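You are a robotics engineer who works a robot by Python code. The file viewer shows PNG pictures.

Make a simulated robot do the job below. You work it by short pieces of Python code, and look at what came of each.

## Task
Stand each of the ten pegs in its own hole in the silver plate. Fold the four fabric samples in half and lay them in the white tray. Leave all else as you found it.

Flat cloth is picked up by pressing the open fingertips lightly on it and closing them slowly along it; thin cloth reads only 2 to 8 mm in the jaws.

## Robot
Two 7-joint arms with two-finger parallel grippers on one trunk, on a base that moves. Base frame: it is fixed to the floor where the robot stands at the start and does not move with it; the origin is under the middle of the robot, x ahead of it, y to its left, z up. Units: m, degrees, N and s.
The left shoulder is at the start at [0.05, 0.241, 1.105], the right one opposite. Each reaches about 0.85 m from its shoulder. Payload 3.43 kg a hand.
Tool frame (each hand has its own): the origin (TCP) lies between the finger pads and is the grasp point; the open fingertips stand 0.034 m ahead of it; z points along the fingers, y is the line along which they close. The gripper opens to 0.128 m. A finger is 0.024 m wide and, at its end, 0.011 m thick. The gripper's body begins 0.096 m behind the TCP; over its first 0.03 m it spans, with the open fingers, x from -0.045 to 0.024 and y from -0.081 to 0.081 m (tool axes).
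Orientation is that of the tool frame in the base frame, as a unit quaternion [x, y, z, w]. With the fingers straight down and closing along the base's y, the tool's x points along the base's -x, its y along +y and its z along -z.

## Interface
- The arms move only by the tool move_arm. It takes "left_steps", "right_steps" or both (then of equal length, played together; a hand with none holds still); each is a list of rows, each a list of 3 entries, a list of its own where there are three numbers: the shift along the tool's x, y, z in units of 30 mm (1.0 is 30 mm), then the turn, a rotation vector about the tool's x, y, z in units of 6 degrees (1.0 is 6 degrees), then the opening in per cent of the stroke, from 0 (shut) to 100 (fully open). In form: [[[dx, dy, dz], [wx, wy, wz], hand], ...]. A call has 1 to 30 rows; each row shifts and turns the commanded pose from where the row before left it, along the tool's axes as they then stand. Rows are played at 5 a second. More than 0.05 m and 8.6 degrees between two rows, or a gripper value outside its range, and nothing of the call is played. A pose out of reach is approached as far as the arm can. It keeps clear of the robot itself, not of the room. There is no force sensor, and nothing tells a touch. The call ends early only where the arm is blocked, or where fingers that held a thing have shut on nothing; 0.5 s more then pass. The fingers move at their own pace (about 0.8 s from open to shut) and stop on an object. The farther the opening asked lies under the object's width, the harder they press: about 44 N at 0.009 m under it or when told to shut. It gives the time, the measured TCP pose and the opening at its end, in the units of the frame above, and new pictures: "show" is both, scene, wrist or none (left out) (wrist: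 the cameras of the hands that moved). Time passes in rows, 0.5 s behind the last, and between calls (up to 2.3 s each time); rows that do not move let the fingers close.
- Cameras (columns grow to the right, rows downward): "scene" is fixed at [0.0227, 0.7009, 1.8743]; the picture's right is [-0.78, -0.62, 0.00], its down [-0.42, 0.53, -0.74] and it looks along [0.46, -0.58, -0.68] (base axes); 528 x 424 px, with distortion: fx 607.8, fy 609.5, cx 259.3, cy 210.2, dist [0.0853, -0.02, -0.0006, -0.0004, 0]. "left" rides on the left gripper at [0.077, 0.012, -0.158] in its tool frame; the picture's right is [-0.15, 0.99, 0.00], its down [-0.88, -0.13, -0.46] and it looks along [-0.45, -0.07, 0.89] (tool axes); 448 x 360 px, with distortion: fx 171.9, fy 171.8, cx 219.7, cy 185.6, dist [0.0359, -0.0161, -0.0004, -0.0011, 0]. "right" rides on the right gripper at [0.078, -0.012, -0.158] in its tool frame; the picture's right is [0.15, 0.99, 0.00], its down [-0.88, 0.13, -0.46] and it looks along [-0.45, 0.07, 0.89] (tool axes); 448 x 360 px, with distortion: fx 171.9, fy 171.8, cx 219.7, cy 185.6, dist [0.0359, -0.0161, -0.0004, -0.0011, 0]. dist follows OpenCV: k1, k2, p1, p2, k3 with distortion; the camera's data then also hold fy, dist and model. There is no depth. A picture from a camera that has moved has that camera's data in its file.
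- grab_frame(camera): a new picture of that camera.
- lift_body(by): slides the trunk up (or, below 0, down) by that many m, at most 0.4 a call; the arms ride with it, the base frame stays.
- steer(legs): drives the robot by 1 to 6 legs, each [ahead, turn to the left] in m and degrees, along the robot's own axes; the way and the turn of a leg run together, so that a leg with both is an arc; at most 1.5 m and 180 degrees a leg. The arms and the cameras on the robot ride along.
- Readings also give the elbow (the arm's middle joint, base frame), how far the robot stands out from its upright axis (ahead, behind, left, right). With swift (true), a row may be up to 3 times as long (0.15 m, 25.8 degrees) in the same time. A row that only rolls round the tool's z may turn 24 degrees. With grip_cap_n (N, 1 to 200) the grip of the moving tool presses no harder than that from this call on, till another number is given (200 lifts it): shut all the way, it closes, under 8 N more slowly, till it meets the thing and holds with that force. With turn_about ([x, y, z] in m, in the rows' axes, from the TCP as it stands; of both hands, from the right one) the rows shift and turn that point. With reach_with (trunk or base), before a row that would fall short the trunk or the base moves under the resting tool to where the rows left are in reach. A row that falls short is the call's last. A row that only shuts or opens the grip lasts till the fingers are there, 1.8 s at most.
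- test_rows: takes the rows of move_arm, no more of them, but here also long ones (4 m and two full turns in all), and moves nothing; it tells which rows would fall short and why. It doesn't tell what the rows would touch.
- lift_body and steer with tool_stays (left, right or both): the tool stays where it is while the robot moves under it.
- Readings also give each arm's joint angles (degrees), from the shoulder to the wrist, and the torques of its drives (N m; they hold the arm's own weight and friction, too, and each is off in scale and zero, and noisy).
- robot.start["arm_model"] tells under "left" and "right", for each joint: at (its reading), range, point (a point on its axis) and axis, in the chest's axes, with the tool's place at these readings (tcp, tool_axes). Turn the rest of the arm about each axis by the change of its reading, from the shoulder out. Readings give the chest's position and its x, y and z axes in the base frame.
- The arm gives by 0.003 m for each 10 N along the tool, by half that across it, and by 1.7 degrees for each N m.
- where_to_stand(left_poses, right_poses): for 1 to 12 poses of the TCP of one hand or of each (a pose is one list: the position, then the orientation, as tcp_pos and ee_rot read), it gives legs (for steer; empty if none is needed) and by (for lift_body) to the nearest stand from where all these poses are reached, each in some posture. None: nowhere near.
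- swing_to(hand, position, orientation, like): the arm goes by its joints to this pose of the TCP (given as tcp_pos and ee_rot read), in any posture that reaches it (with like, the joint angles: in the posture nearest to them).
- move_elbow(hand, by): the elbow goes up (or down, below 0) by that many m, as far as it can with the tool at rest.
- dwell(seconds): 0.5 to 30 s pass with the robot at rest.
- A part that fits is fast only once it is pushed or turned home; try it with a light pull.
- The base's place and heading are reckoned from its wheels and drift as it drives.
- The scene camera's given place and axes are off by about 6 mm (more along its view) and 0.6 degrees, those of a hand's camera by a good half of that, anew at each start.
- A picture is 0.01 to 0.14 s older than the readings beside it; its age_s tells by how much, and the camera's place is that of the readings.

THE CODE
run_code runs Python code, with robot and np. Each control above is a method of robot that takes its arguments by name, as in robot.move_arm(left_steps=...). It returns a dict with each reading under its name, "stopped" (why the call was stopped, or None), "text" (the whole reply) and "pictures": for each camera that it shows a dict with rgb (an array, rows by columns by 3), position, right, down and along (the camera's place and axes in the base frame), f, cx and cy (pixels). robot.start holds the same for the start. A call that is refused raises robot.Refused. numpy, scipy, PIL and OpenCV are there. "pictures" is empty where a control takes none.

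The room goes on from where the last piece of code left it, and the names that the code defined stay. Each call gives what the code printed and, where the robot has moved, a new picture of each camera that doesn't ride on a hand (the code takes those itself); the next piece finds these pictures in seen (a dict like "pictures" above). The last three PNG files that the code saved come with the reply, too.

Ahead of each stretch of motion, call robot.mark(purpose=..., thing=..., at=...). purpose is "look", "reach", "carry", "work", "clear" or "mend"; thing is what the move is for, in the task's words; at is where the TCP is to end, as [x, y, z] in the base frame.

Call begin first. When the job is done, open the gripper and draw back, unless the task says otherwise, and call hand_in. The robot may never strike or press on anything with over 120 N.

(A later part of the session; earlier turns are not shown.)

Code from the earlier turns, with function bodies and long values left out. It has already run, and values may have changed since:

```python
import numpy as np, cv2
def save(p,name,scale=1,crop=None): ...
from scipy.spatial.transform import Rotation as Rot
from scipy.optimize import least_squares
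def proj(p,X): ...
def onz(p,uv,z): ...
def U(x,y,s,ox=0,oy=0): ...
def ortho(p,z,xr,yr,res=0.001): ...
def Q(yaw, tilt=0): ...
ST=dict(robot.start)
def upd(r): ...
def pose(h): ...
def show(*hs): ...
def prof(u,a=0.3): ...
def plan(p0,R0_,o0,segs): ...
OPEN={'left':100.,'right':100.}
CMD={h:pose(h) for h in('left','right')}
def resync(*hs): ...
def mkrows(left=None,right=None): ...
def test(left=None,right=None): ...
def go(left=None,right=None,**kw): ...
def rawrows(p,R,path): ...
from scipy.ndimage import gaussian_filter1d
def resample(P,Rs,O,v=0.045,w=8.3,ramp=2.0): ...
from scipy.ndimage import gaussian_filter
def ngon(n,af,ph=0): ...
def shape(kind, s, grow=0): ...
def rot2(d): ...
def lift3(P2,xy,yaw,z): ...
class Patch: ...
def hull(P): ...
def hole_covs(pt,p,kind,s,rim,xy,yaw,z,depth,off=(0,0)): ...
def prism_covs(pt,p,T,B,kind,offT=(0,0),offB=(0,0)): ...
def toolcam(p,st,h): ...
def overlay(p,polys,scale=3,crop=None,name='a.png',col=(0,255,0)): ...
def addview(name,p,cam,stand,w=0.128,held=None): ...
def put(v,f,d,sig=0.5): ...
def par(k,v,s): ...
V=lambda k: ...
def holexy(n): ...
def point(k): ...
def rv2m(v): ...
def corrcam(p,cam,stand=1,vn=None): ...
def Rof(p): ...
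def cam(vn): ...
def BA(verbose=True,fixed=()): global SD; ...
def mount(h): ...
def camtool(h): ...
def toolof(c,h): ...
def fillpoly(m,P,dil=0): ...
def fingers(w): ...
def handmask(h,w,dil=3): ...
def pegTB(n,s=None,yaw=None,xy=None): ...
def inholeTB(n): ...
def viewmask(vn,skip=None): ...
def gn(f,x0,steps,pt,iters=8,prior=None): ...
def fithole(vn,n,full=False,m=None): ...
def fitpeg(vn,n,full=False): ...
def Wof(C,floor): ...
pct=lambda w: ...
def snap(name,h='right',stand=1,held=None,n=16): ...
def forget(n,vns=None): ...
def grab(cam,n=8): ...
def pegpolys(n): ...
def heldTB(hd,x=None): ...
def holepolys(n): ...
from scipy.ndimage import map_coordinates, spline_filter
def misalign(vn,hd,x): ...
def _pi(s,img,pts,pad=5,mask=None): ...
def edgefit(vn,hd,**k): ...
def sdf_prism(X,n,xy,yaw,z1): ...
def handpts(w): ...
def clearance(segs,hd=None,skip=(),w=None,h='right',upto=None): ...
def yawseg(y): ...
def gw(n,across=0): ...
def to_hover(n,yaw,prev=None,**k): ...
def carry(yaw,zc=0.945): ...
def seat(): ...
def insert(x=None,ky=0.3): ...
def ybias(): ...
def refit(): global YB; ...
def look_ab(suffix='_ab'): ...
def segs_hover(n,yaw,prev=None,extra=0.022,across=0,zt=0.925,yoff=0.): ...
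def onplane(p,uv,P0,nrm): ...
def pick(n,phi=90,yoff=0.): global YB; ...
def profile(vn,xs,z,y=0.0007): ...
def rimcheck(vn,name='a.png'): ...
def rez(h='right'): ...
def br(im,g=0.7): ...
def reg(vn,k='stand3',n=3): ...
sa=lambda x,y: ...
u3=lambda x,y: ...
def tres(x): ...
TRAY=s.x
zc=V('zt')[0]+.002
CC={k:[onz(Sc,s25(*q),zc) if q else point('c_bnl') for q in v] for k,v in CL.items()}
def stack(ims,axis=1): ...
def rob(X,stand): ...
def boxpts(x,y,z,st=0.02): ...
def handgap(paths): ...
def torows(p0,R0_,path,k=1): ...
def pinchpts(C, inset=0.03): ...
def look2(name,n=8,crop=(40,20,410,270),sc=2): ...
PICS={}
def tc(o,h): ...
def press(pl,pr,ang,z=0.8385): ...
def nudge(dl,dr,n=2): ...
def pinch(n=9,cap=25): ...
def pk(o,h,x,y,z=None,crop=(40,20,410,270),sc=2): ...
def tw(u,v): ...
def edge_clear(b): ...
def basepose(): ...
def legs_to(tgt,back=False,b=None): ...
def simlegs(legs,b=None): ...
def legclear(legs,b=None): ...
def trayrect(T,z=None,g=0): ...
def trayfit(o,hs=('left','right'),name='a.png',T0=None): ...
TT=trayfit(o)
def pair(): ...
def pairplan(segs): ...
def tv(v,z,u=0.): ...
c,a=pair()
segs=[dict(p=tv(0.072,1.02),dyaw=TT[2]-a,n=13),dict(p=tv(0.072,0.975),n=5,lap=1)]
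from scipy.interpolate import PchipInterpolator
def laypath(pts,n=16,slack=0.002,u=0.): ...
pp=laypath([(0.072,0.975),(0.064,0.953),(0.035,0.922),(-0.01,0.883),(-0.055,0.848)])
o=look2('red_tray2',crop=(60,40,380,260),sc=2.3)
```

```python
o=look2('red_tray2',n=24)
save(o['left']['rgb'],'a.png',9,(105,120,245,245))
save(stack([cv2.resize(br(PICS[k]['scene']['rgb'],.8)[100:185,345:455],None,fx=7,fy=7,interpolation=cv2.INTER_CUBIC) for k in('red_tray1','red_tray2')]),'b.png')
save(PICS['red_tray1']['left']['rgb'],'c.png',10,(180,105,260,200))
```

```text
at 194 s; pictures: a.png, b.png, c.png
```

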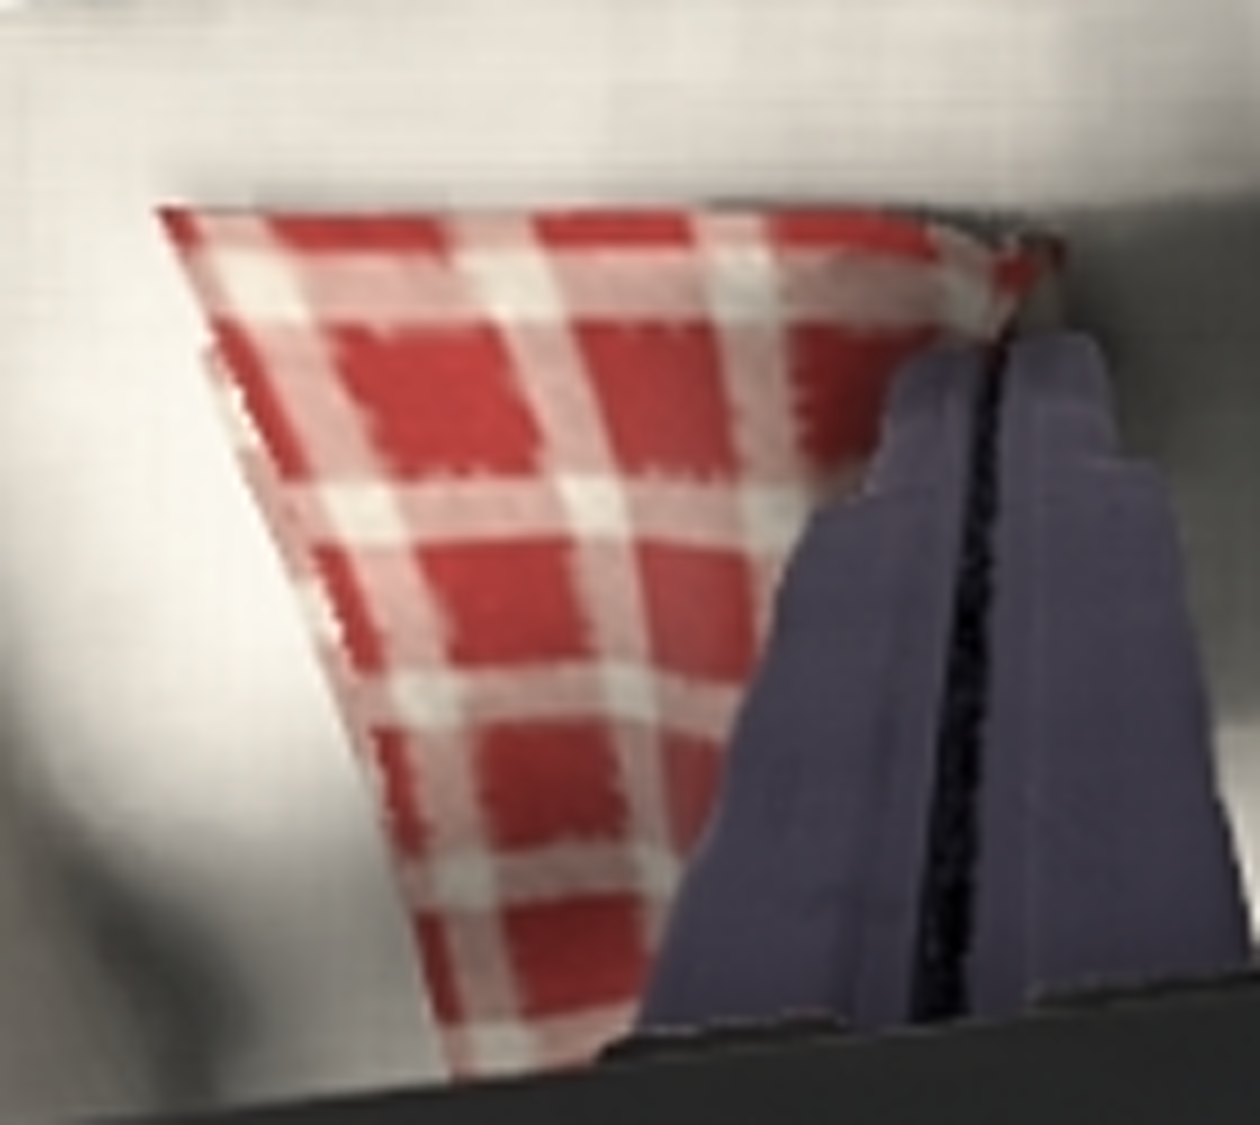

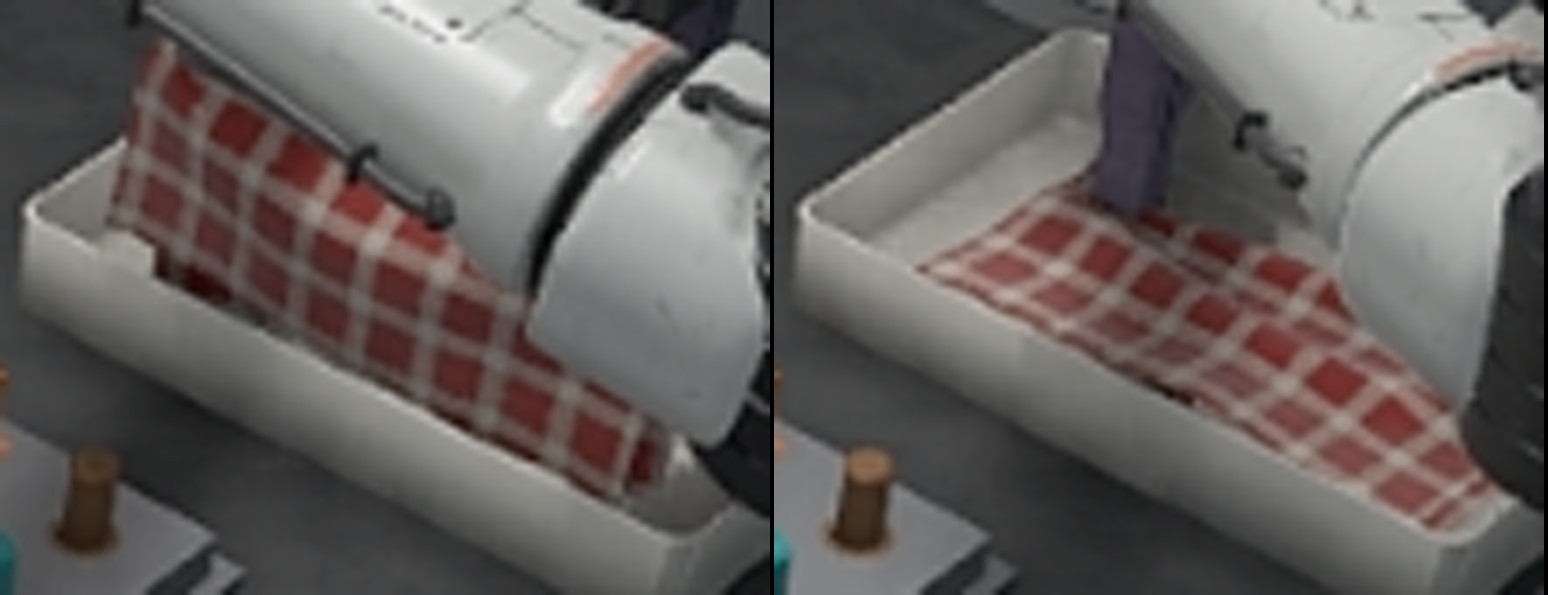

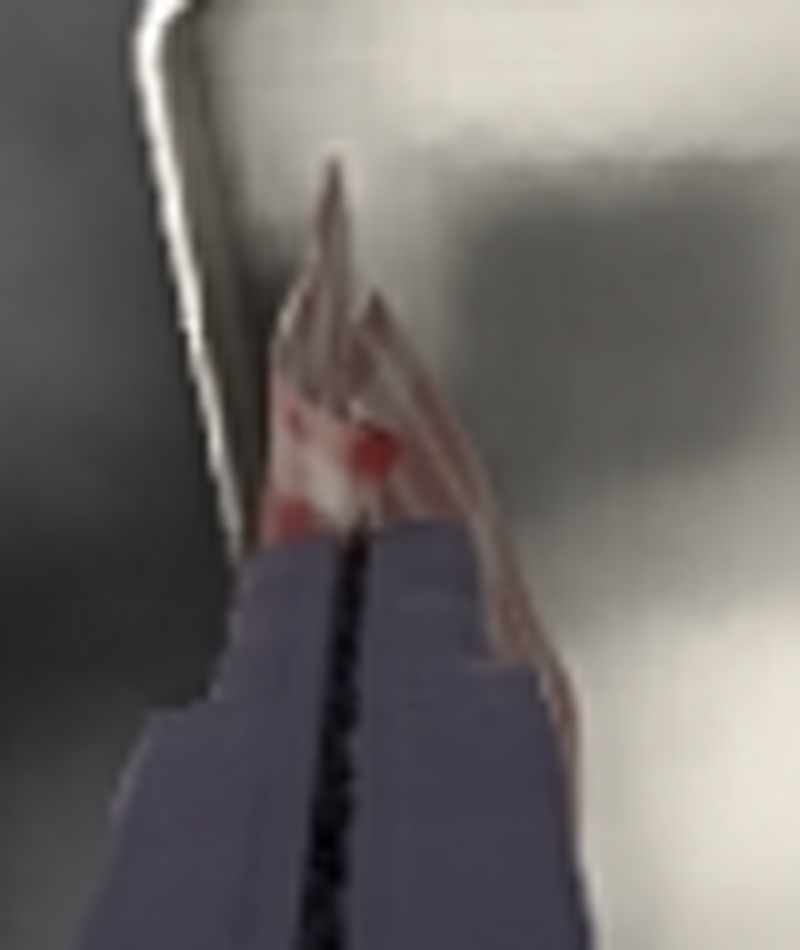

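```python
def to_robot(p,b): return rot2(b[2]).T@(np.array(p[:2])-b[:2])
def from_robot(p,b): return rot2(b[2])@np.array(p[:2])+b[:2]
def chestpose():
    return np.array([ST['chest position'][0],ST['chest position'][1],np.degrees(np.arctan2(ST['chest axes'][0][1],ST['chest axes'][0][0]))])
def release_and_ready(nxt,stand,z=0.99,o=0.044,back=0.0,inset=0.03):
    pl,pr,ang=pinchpts(CC[nxt],inset); b=chestpose(); stand=np.array(stand,float)
    cl=from_robot(to_robot((pl+pr)/2,stand)-[back,0],b); a2=ang-stand[2]+b[2]
    go([dict(o=pct(0.022),n=1)],[dict(o=pct(0.022),n=1)])
    c,a=pair()
    segs=[dict(p=c+[0,0,0.085],n=5),dict(p=np.r_[cl,z],dyaw=a2-a,o=pct(o),n=11,lap=1)]
    pp=pairplan(segs); assert test(*pp)['text'].startswith('every'); go(*pp); show('left','right')
BSTAND=[0.15,0.18,0]
robot.mark(purpose='clear',thing='red fabric sample',at=tv(-0.055,0.99).tolist())
release_and_ready('blue',BSTAND)
o=look2('red_done',crop=(0,0,448,300),sc=1.7); save(br(o['scene']['rgb'],.85),'b.png',5,(320,40,528,220))
```

```text
left 1 rows; err mm [0.5 0.5 0.2] deg [-0.08  0.2   0.29] w 0.0218
right 1 rows; err mm [-0.5 -0.5 -0.2] deg [-0.25 -0.04 -0.17] w 0.0222
15 rows; every row is in reach
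left 15 rows; err mm [ 0.3  0.4 -0. ] deg [-0.08 -0.15  0.23] w 0.0437
right 15 rows; err mm [ 0.9 -0.6 -0.3] deg [ 0.24  0.09 -0.02] w 0.0433
left [ 0.6134 -0.5994  0.9893] yaw -137.29 tilt [-0.11 -0.04] w 0.0437 q [107.8, 45.8, -101.4, 102.4, -77.6, 88.8, 137.7] tq [11.83, -1.63, 5.67, -1.58, 0.06, 0.03, -0.14]
right [ 0.4757 -0.7254  0.9904] yaw -137.55 tilt [0.34 0.38] w 0.0433 q [96.4, 7.7, -85.8, 86.6, -84.0, 94.8, -2.8] tq [13.41, -0.18, 6.67, -0.79, 0.05, 0.03, -0.03]
t 197.9 base [0.1219, -0.4728, -39.8] chest [0.1252, -0.4706, 1.1607] out [0.52, 0.28, 0.52, 0.32]
at 198 s; pictures: scene, a.png, b.png
```

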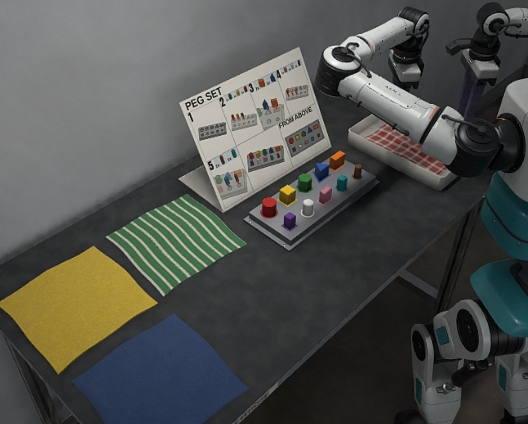

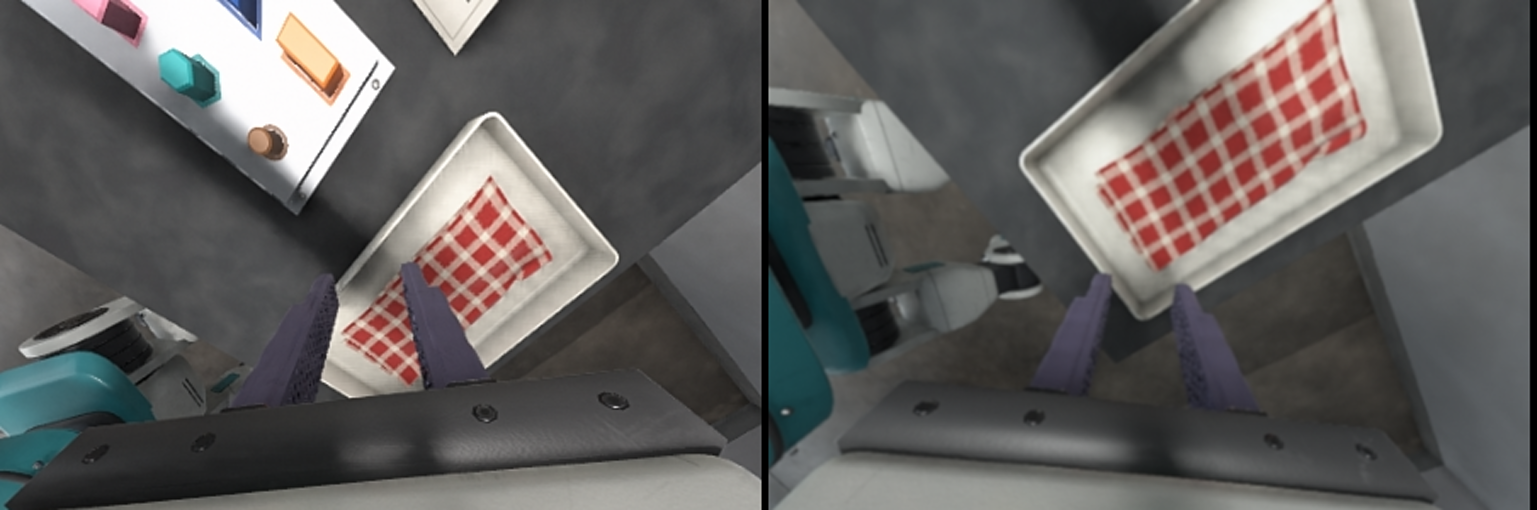

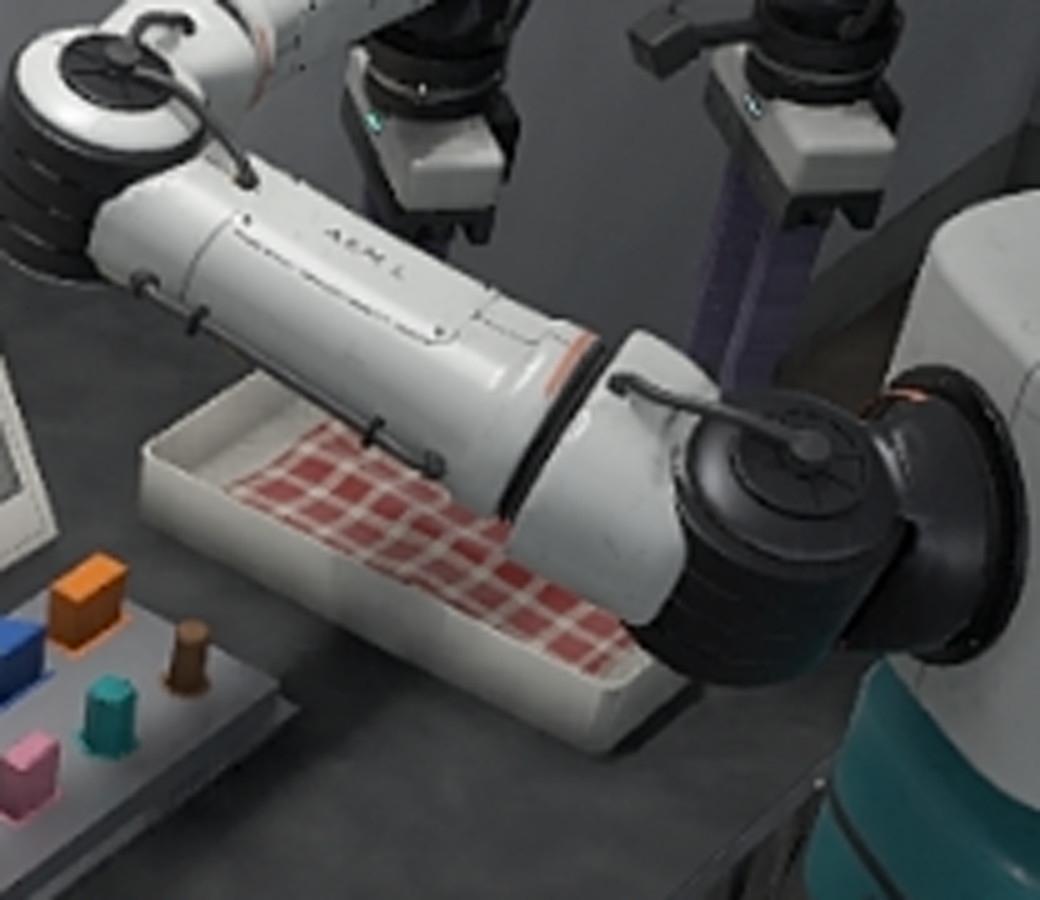

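```python
def trayview(o,z=0.813,hs=('left','right'),res=0.0005,name='a.png'):
    us=np.arange(0.17,-0.17,-res); vs=np.arange(0.12,-0.12,-res); Uu,Vv=np.meshgrid(us,vs,indexing='ij')
    P=np.c_[np.c_[Uu.ravel(),Vv.ravel()]@rot2(TT[2]).T+TT[:2],np.full(Uu.size,z)]; ims=[]
    for h in hs:
        c=tc(o,h) if h!='scene' else dict(cam('S'),rgb=o['scene']['rgb']); uv=proj(c,P).reshape(Uu.shape+(2,)).astype(np.float32); im=cv2.remap(c['rgb'],uv[...,0],uv[...,1],cv2.INTER_CUBIC)
        ov=im.copy()
        for x in np.arange(-.15,.151,.05): r=int((0.17-x)/res); cv2.line(ov,(0,r),(im.shape[1],r),(0,200,255),1)
        for y in np.arange(-.1,.101,.05): r=int((0.12-y)/res); cv2.line(ov,(r,0),(r,im.shape[0]),(0,200,255),1)
        ims.append(cv2.addWeighted(ov,.4,im,.6,0))
    save(stack(ims),name,1.4)
trayview(o)
```

```text
at 198 s; pictures: a.png
```

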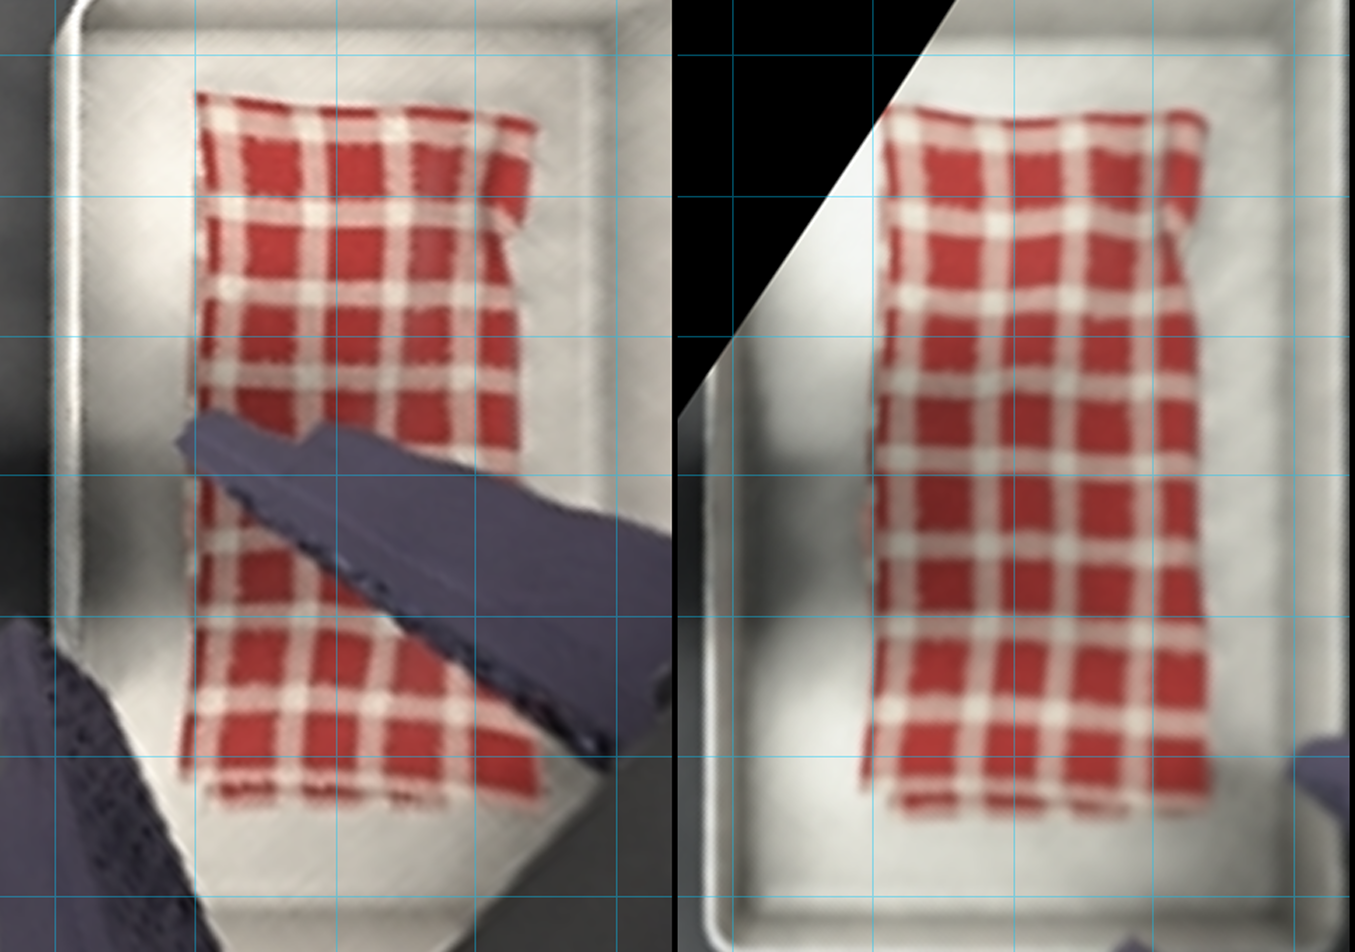

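```python
legs=legs_to(BSTAND,back=True,b=chestpose()); print(legs,legclear(legs,chestpose()))
robot.mark(purpose='reach',thing='blue fabric sample',at=[0.595,0.301,0.835])
r=upd(robot.steer(legs=legs)); resync('left','right'); show('left','right')
o=look2('blue_hov',crop=(0,0,448,300),sc=1.7)
def clothview(o,name,res=0.0006,fn='a.png'):
    c=CC[name].mean(0); xr=(c[0]-.18,c[0]+.18); yr=(c[1]-.18,c[1]+.18); ims=[]
    for h in('left','right'):
        im=ortho(tc(o,h),zc,xr,yr,res)
        for q in CC[name]: cv2.circle(im,(int((yr[1]-q[1])/res),int((xr[1]-q[0])/res)),5,(0,255,0),1)
        ims.append(im)
    save(stack(ims),fn,1.2)
    return lambda x,y:np.array([xr[1]-y/1.2*res,yr[1]-((x/1.2)%(ims[0].shape[1]+4))*res,zc])
f=clothview(o,'blue',fn='b.png')
```

```text
[[0, np.float64(-52.3)], [np.float64(-0.6511), 0], [0, np.float64(92.2)]] (array([0.15 , 0.18 , 0.048]), array([0.032, 0.125]))
left [0.6045 0.3971 0.9889] yaw -97.54 tilt [-0.09 -0.08] w 0.0437 q [107.6, 45.8, -101.3, 102.3, -77.6, 88.8, 137.7] tq [12.62, -1.17, 5.74, -1.9, -0.02, 0.12, -0.06]
right [0.5791 0.2122 0.9906] yaw -97.86 tilt [0.19 0.47] w 0.0433 q [96.4, 7.7, -85.8, 86.7, -84.0, 94.9, -2.8] tq [13.55, 0.46, 6.66, -0.49, 0.02, -0.05, -0.05]
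t 207.8 base [0.1478, 0.1826, -0.2] chest [0.1469, 0.1839, 1.1607] out [0.52, 0.28, 0.52, 0.32]
at 208 s; pictures: scene, a.png, b.png
```

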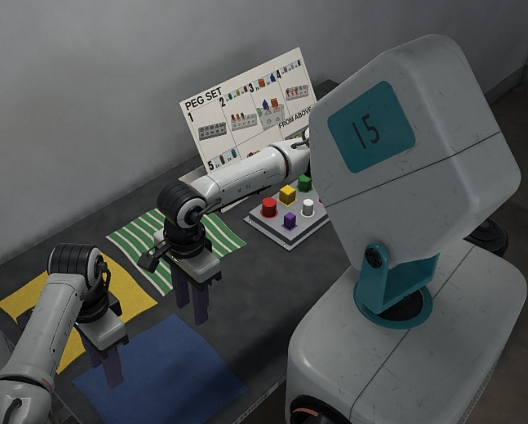

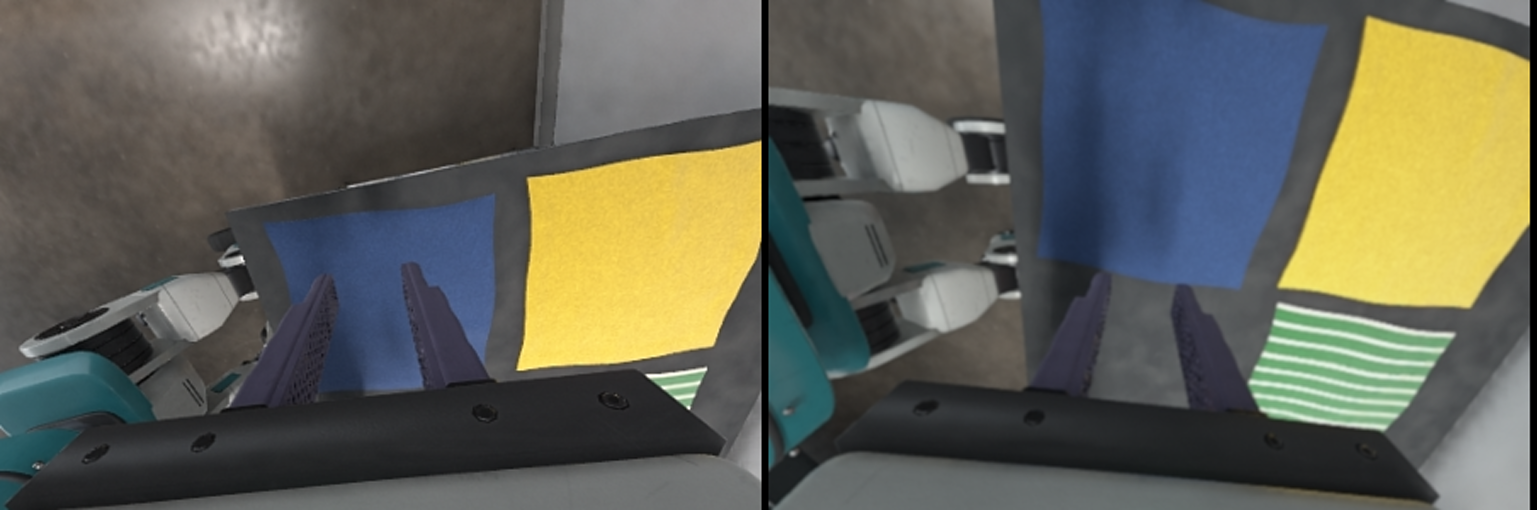

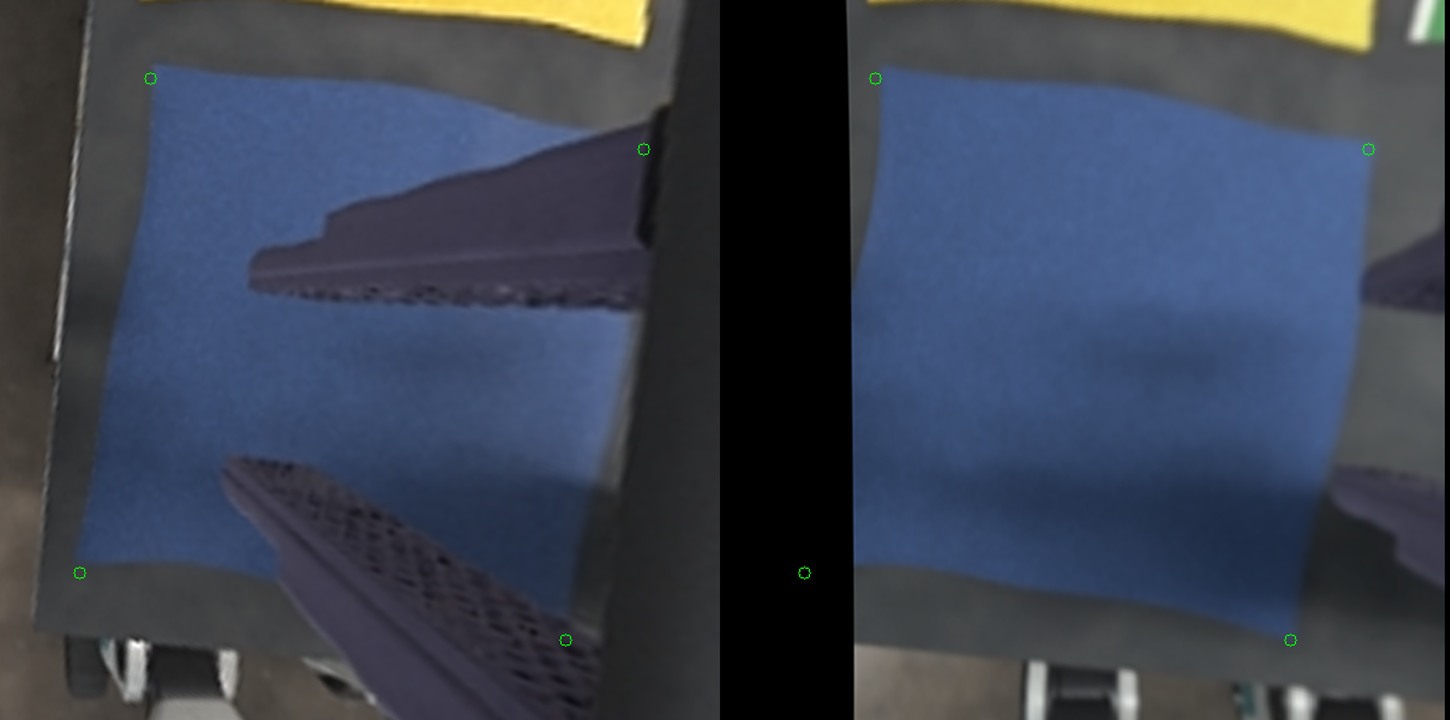

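```python
C=np.array([f(1293,636),f(78,562),f(153,66),f(1373,143)]); print(C-CC['blue'])
pl,pr,ang=pinchpts(C); print(pl,pr,ang)
def press(pl,pr,ang,z=0.8333,n=8):
    segs=[[dict(p=[p[0],p[1],z+0.012],R=Q(ang-180-0.6),n=n),dict(p=[p[0],p[1],z],n=4,lap=1)] for p in(pl,pr)]
    paths,_=mkrows(*segs); print('gap',handgap(paths).min().round(3)); assert test(*segs)['text'].startswith('every')
    go(*segs); show('left','right')
press(pl,pr,ang)
o=look2('blue_press',crop=(70,50,370,260),sc=2.5)
```

```text
[[ 0.0021 -0.0012 -0.    ]
 [ 0.0053  0.0007 -0.0009]
 [ 0.0061 -0.0011 -0.    ]
 [ 0.003  -0.0021 -0.    ]]
[0.613  0.3937] [0.5844 0.2067] 81.28792103601309
gap 0.038
11 rows; every row is in reach
left 11 rows; err mm [-0.2 -0.   2.1] deg [ 0.06 -0.25 -0.02] w 0.0437
right 11 rows; err mm [-0.3 -0.2  2.2] deg [ 0.16 -0.01 -0.02] w 0.0433
left [0.6128 0.3937 0.8354] yaw -99.33 tilt [0.25 0.06] w 0.0437 q [93.4, 42.6, -110.0, 99.4, -90.6, 72.1, 137.3] tq [11.17, -0.52, 5.02, -0.37, 0.14, -0.19, -0.04]
right [0.5841 0.2065 0.8355] yaw -99.33 tilt [0.01 0.16] w 0.0433 q [82.8, 8.0, -96.4, 85.2, -96.5, 81.9, -2.6] tq [11.81, -0.7, 5.15, 0.16, -0.03, -0.18, -0.1]
t 210.2 base [0.1478, 0.1826, -0.2] chest [0.1462, 0.184, 1.1558] out [0.53, 0.28, 0.51, 0.32]
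at 210 s; pictures: scene, a.png
```

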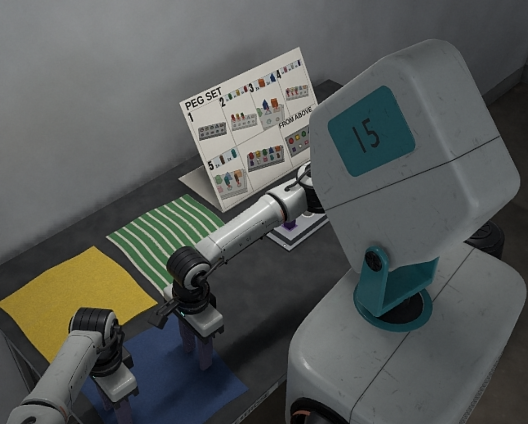

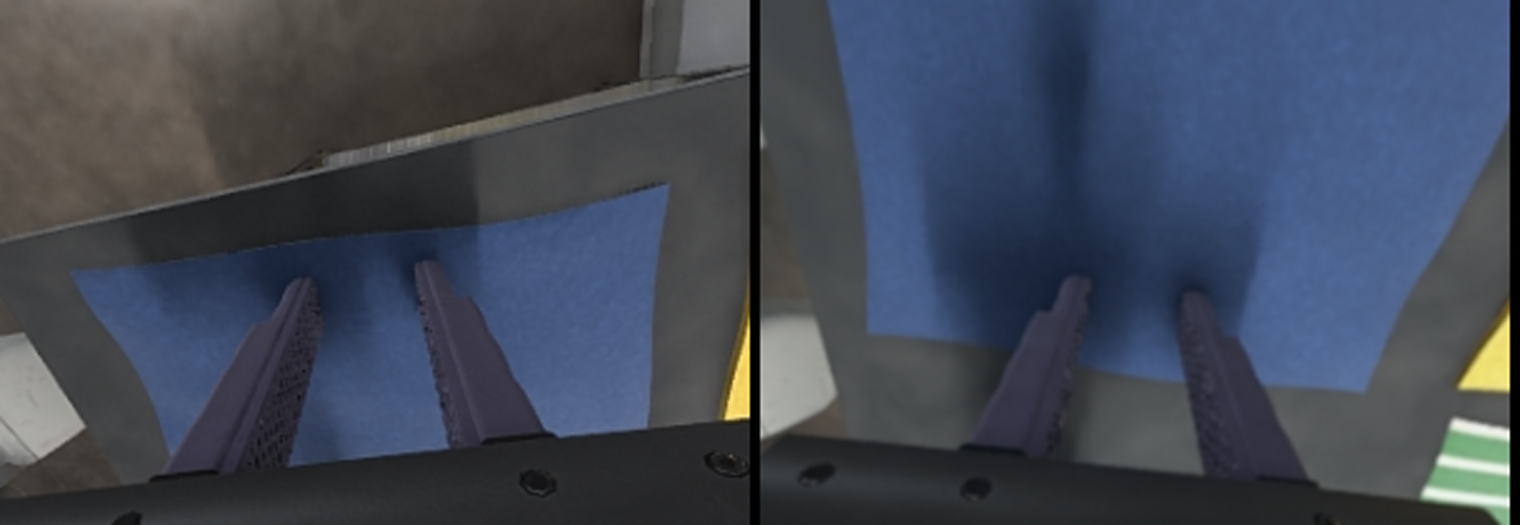

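```python
robot.mark(purpose='work',thing='blue fabric sample: pinch up its middle line to fold it',at=[(pl[0]+pr[0])/2,(pl[1]+pr[1])/2,0.835])
def pinch(n=8,cap=25):
    t0=ST['t']; segs=[[dict(p=CMD[h][0]+[0,0,0.0004],dyaw=1.2,o=0,n=n,a=0.01),dict(n=1)] for h in('left','right')]
    go(*segs,grip_cap_n=cap); show('left','right'); print('took',ST['t']-t0)
pinch()
k=dict(crop=(70,50,370,260),sc=2.5)
o=look2('blue_pinch',**k)
```

```text
left 9 rows; err mm [-0.3 -0.5  1.6] deg [ 0.16 -0.01 -0.08] w 0.0
right 9 rows; err mm [-1.   0.2  1.8] deg [ 0.15 -0.17 -0.  ] w 0.0
left [0.6127 0.3932 0.8353] yaw -98.19 tilt [0.01 0.16] w 0.0 q [93.3, 42.4, -109.9, 99.3, -90.5, 72.3, 138.3] tq [12.25, 0.36, 4.89, 0.38, 0.14, -0.11, -0.01]
right [0.5834 0.2069 0.8355] yaw -98.11 tilt [0.17 0.15] w 0.0 q [82.9, 7.9, -96.5, 85.4, -96.6, 81.9, -3.6] tq [11.99, -0.47, 5.29, 0.39, -0.04, -0.13, -0.09]
t 212.4 base [0.1478, 0.1826, -0.2] chest [0.1464, 0.1839, 1.1556] out [0.53, 0.28, 0.51, 0.32]
took 2.200000000000017
at 212 s; pictures: scene, a.png
```

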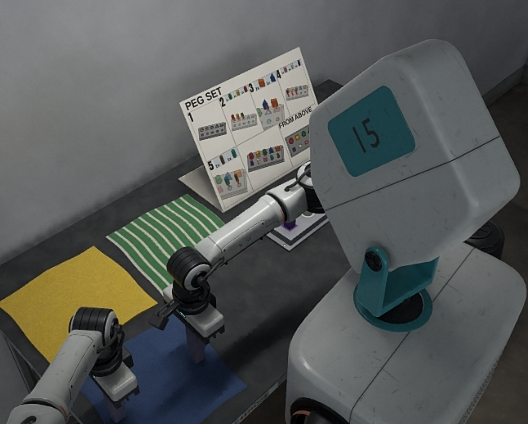

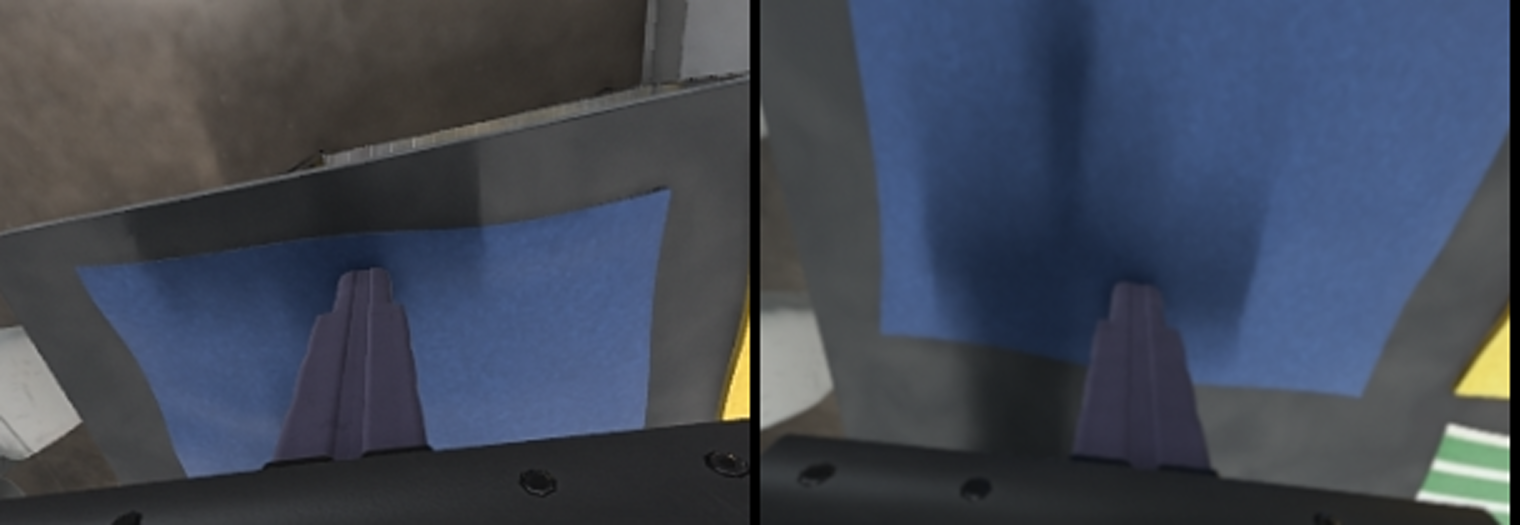

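```python
C2=np.array([pk(o,'right',881,333,**k),pk(o,'left',77,267,**k),pk(o,'left',670,188,**k),pk(o,'right',1361,396,**k)]); print((C2-C)*1000)
C=C2; pl,pr,ang=pinchpts(C); print(pl,pr,ang)
robot.mark(purpose='mend',thing='blue fabric sample: pinch anew',at=[(pl[0]+pr[0])/2,(pl[1]+pr[1])/2,0.835])
segs=[[dict(p=[p[0],p[1],0.845],R=Q(ang-180-0.6),n=2),dict(o=pct(0.056),n=1),dict(p=[p[0],p[1],0.8333],n=3)] for p in(pl,pr)]
go(*segs); show('left','right')
def creep(w1,step=0.0032,hold=3,cap=25):
    # close in small steps, each held for some rows; a slight roll keeps the rows at their normal length
    w=OPEN['left']*.00128; ws=[]
    while w>w1+1e-4:
        w=max(w-step,w1) if w-step>0.0085 else w1; ws+=[w]*hold
    paths=[]
    for h in('left','right'):
        P,R=CMD[h]; paths.append([(P,Rot.from_euler('z',0.12*((i+1)%2),degrees=True)*R,pct(x)) for i,x in enumerate(ws)])
    t0=ST['t']; go(*paths,grip_cap_n=cap); print('took',ST['t']-t0)
creep(0.040)
o=look2('blue_pinch2',**k)
```

```text
[[ 4.333  -3.1407  0.    ]
 [ 3.1622  0.1634  0.    ]
 [ 1.943  -0.5656  0.    ]
 [ 0.5129 -0.325   0.    ]]
[0.6156 0.3935] [0.5868 0.205 ] 81.31165155879314
left 6 rows; err mm [-0.5 -0.2  2. ] deg [ 0.15 -0.17 -0.21] w 0.0562
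right 6 rows; err mm [-0.1 -0.1  2.3] deg [ 0.07 -0.09  0.04] w 0.0558
left [0.6151 0.3933 0.8353] yaw -99.49 tilt [0.17 0.15] w 0.0562 q [93.1, 42.2, -109.6, 98.7, -90.5, 72.5, 136.8] tq [11.28, -0.61, 4.42, -0.19, 0.15, -0.37, 0.03]
right [0.5867 0.2049 0.8356] yaw -99.24 tilt [0.09 0.07] w 0.0558 q [82.8, 8.1, -96.3, 84.9, -96.5, 82.0, -3.2] tq [11.8, -1.26, 5.2, 0.18, -0.09, -0.21, -0.08]
t 214.6 base [0.1478, 0.1826, -0.2] chest [0.1463, 0.184, 1.1557] out [0.54, 0.28, 0.5, 0.32]
left 15 rows; err mm [ 0.1 -0.3  2. ] deg [-0.16  0.01 -0.33] w 0.0402
right 15 rows; err mm [-0.9  0.3  2.3] deg [ 0.16 -0.01 -0.08] w 0.0378
took 3.0999999999999943
at 218 s; pictures: scene, a.png
```

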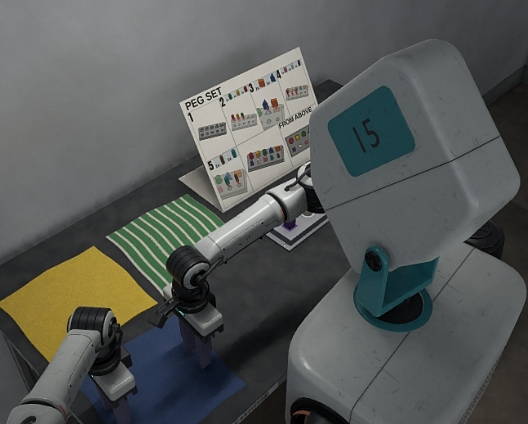

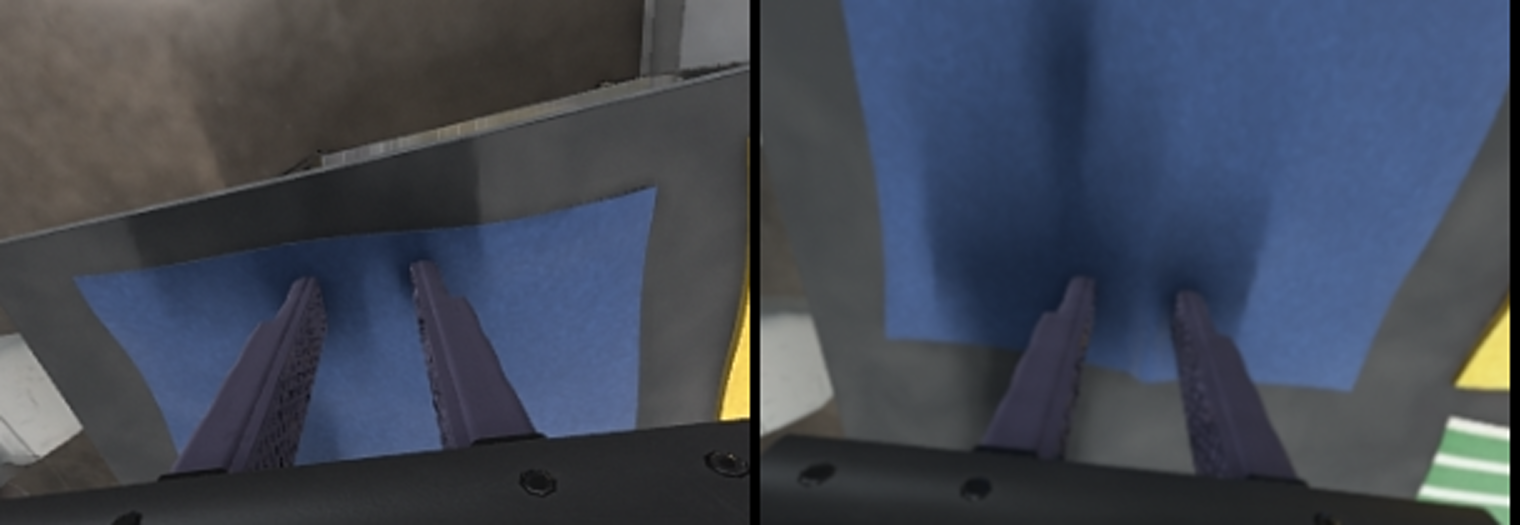

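```python
creep(0.024)
o=look2('blue_pinch3',**k)
```

```text
left 15 rows; err mm [-0.6 -0.6  2. ] deg [ 0.15 -0.17  0.04] w 0.0246
right 15 rows; err mm [0.  0.4 2.3] deg [0.   0.   0.13] w 0.0242
took 3.1000000000000227
at 221 s; pictures: scene, a.png
```

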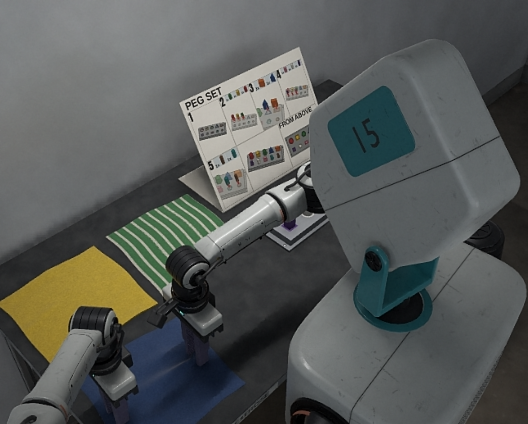

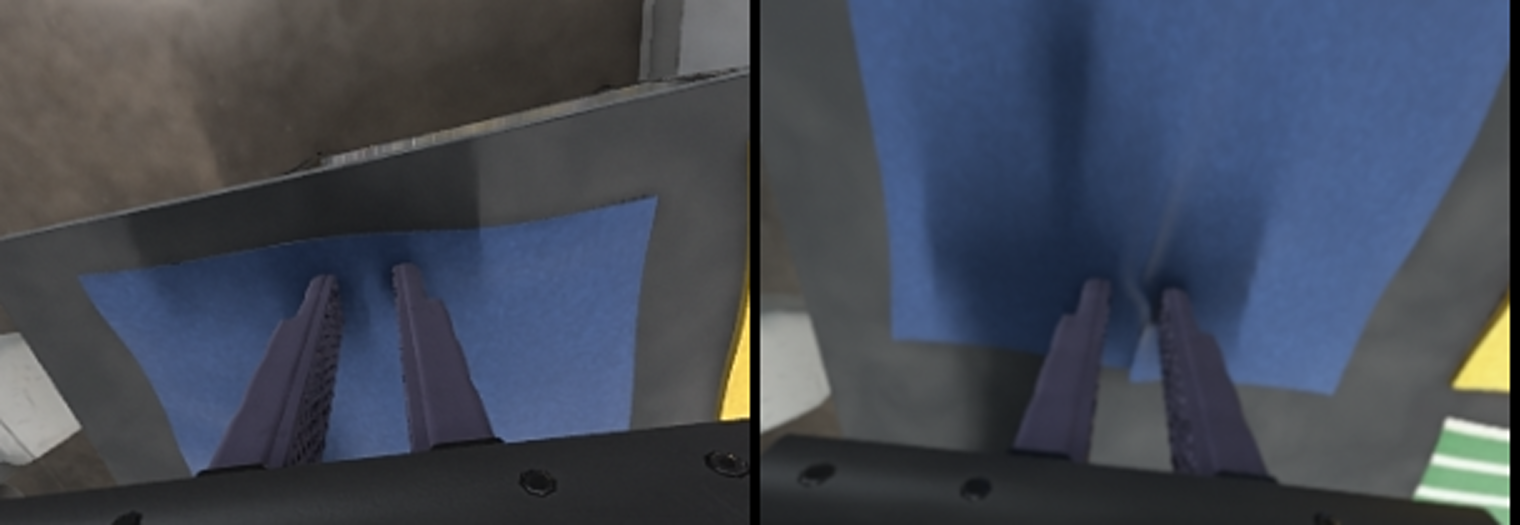

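```python
def creep_path(h,w1,step=0.0032,hold=3):
    w=OPEN[h]*.00128; ws=[]
    while w>w1+1e-4:
        w=max(w-step,w1) if w-step>0.0085 else w1; ws+=[w]*hold
    P,R=CMD[h]; return [(P,Rot.from_euler('z',0.12*((i+1)%2),degrees=True)*R,pct(x)) for i,x in enumerate(ws)]
e=np.r_[rot2(ang)[:,0],0]; P=CMD['left'][0]+e*0.011
go([dict(p=[P[0],P[1],0.846],n=2),dict(o=pct(0.060),n=1)],creep_path('right',0,step=0.004,hold=2),grip_cap_n=25); show('left','right')
o=look2('blue_pinch4',**k); save(br(o['scene']['rgb'],.7),'b.png',5,(60,290,270,424))
```

```text
left 8 rows; err mm [-0.3 -0.2  0.5] deg [-0.07  0.09 -0.03] w 0.0601
right 8 rows; err mm [0.9 0.  2.4] deg [ 0.24 -0.1   0.04] w 0.0023
left [0.617  0.4042 0.8465] yaw -99.08 tilt [-0.09 -0.07] w 0.0601 q [94.1, 44.1, -108.8, 98.9, -89.4, 73.8, 135.2] tq [12.58, -0.25, 5.73, -0.39, -0.01, -0.01, -0.05]
right [0.5877 0.205  0.8357] yaw -99.01 tilt [0.1  0.24] w 0.0023 q [82.8, 8.1, -96.3, 84.8, -96.6, 81.9, -3.4] tq [11.44, -0.98, 5.32, 1.28, 0.57, -0.04, -0.04]
t 222.5 base [0.1478, 0.1826, -0.2] chest [0.1467, 0.184, 1.1556] out [0.54, 0.28, 0.51, 0.32]
at 223 s; pictures: scene, a.png, b.png
```

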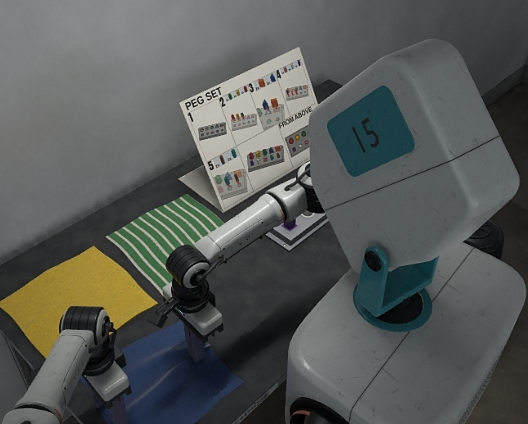

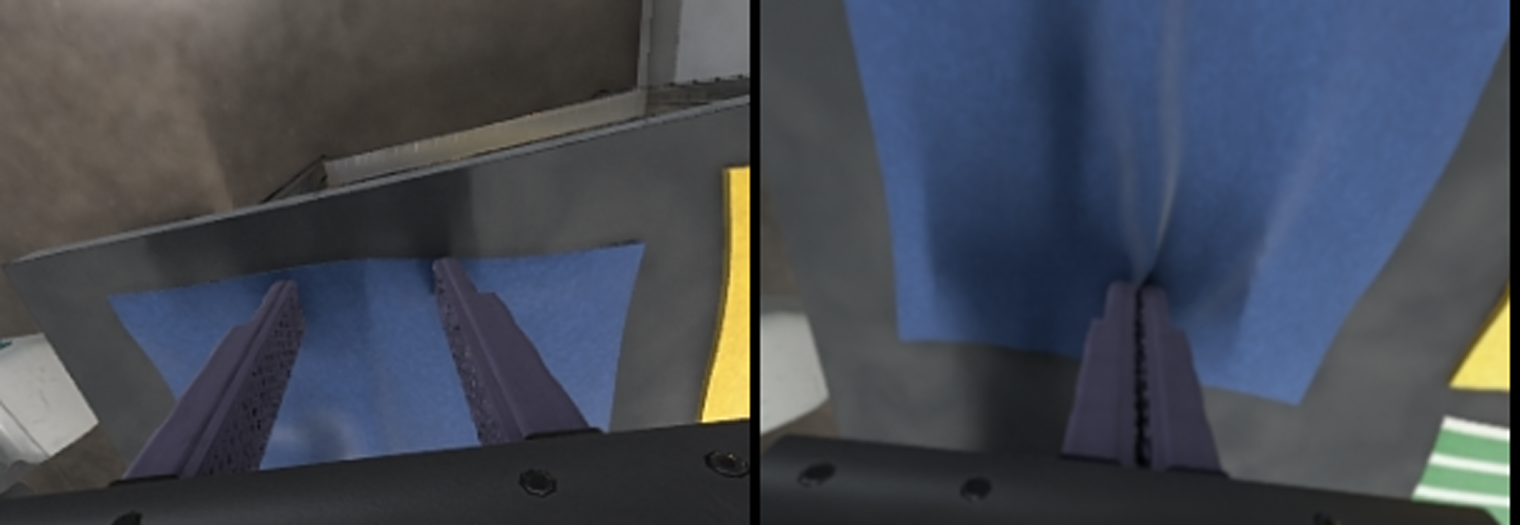

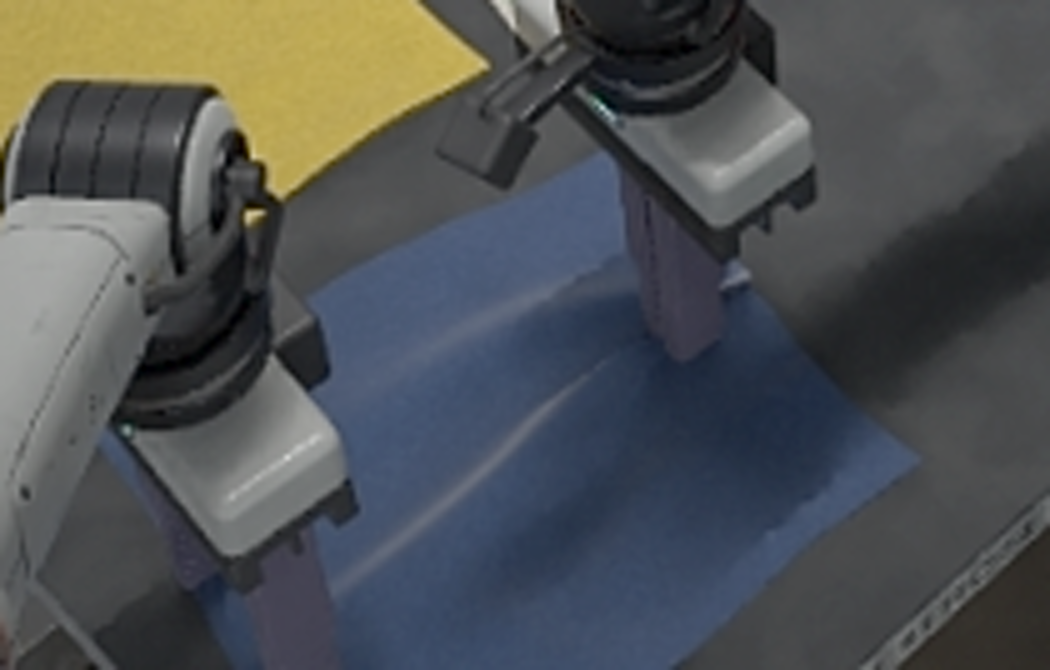

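```python
C2=np.array([pk(o,'right',901,340,**k),pk(o,'left',107,295,**k),pk(o,'left',645,242,**k),pk(o,'right',1299,404,**k)]); print((C2-C)*1000)
nrm=rot2(ang-90)[:,0]
def flaps(C2):
    l=pose('left')[0][:2]; r_=pose('right')[0][:2]
    print('flaps near/far mm: left',(np.abs((C2[[1,2],:2]-l)@nrm)*1000).round(),'right',(np.abs((C2[[0,3],:2]-r_)@nrm)*1000).round(),'inset',(((C2[[1,2],:2]-l)@e[:2])*1000).round(),(((C2[[0,3],:2]-r_)@e[:2])*1000).round())
flaps(C2)
pl2,_,_=pinchpts(C2,0.022); print(pl2,pose('left')[0])
robot.mark(purpose='work',thing='blue fabric sample: pinch up its middle line to fold it',at=[pl2[0],pl2[1],0.835])
go(left=[dict(p=[pl2[0],pl2[1],0.8333],o=pct(0.052),n=3)])
go(left=creep_path('left',0,step=0.0036,hold=2),grip_cap_n=25); show('left','right')
o=look2('blue_pinch5',**k); save(br(o['scene']['rgb'],.7),'b.png',5,(60,290,270,424))
```

```text
[[ 12.6292  -3.6159   0.    ]
 [  1.4477  -4.5897   0.    ]
 [  0.1797 -15.3824   0.    ]
 [-28.2133  -8.412    0.    ]]
flaps near/far mm: left [123. 128.] right [111.  95.] inset [15.  4.] [-32. -43.]
[0.6168 0.3916] [0.617  0.4042 0.8465]
left 3 rows; err mm [-0.1  0.9  2.1] deg [0.25 0.06 0.29] w 0.0523
left 26 rows; err mm [ 0.5 -0.6  2.1] deg [-0.09 -0.07  0.04] w 0.0043
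left [0.6173 0.391  0.8354] yaw -99.01 tilt [ 0.07 -0.09] w 0.0043 q [92.5, 42.0, -108.7, 98.1, -90.5, 72.7, 137.0] tq [11.67, 0.27, 4.0, 0.25, 0.06, 0.02, -0.01]
right [0.5876 0.2053 0.8357] yaw -99.01 tilt [ 0.32 -0.03] w 0.0023 q [82.9, 7.8, -96.4, 84.7, -96.7, 82.1, -3.3] tq [11.72, -1.15, 5.01, 0.89, 0.45, -0.01, 0.0]
t 229.4 base [0.1478, 0.1826, -0.2] chest [0.1465, 0.1839, 1.1556] out [0.54, 0.28, 0.5, 0.32]
at 229 s; pictures: scene, a.png, b.png
```

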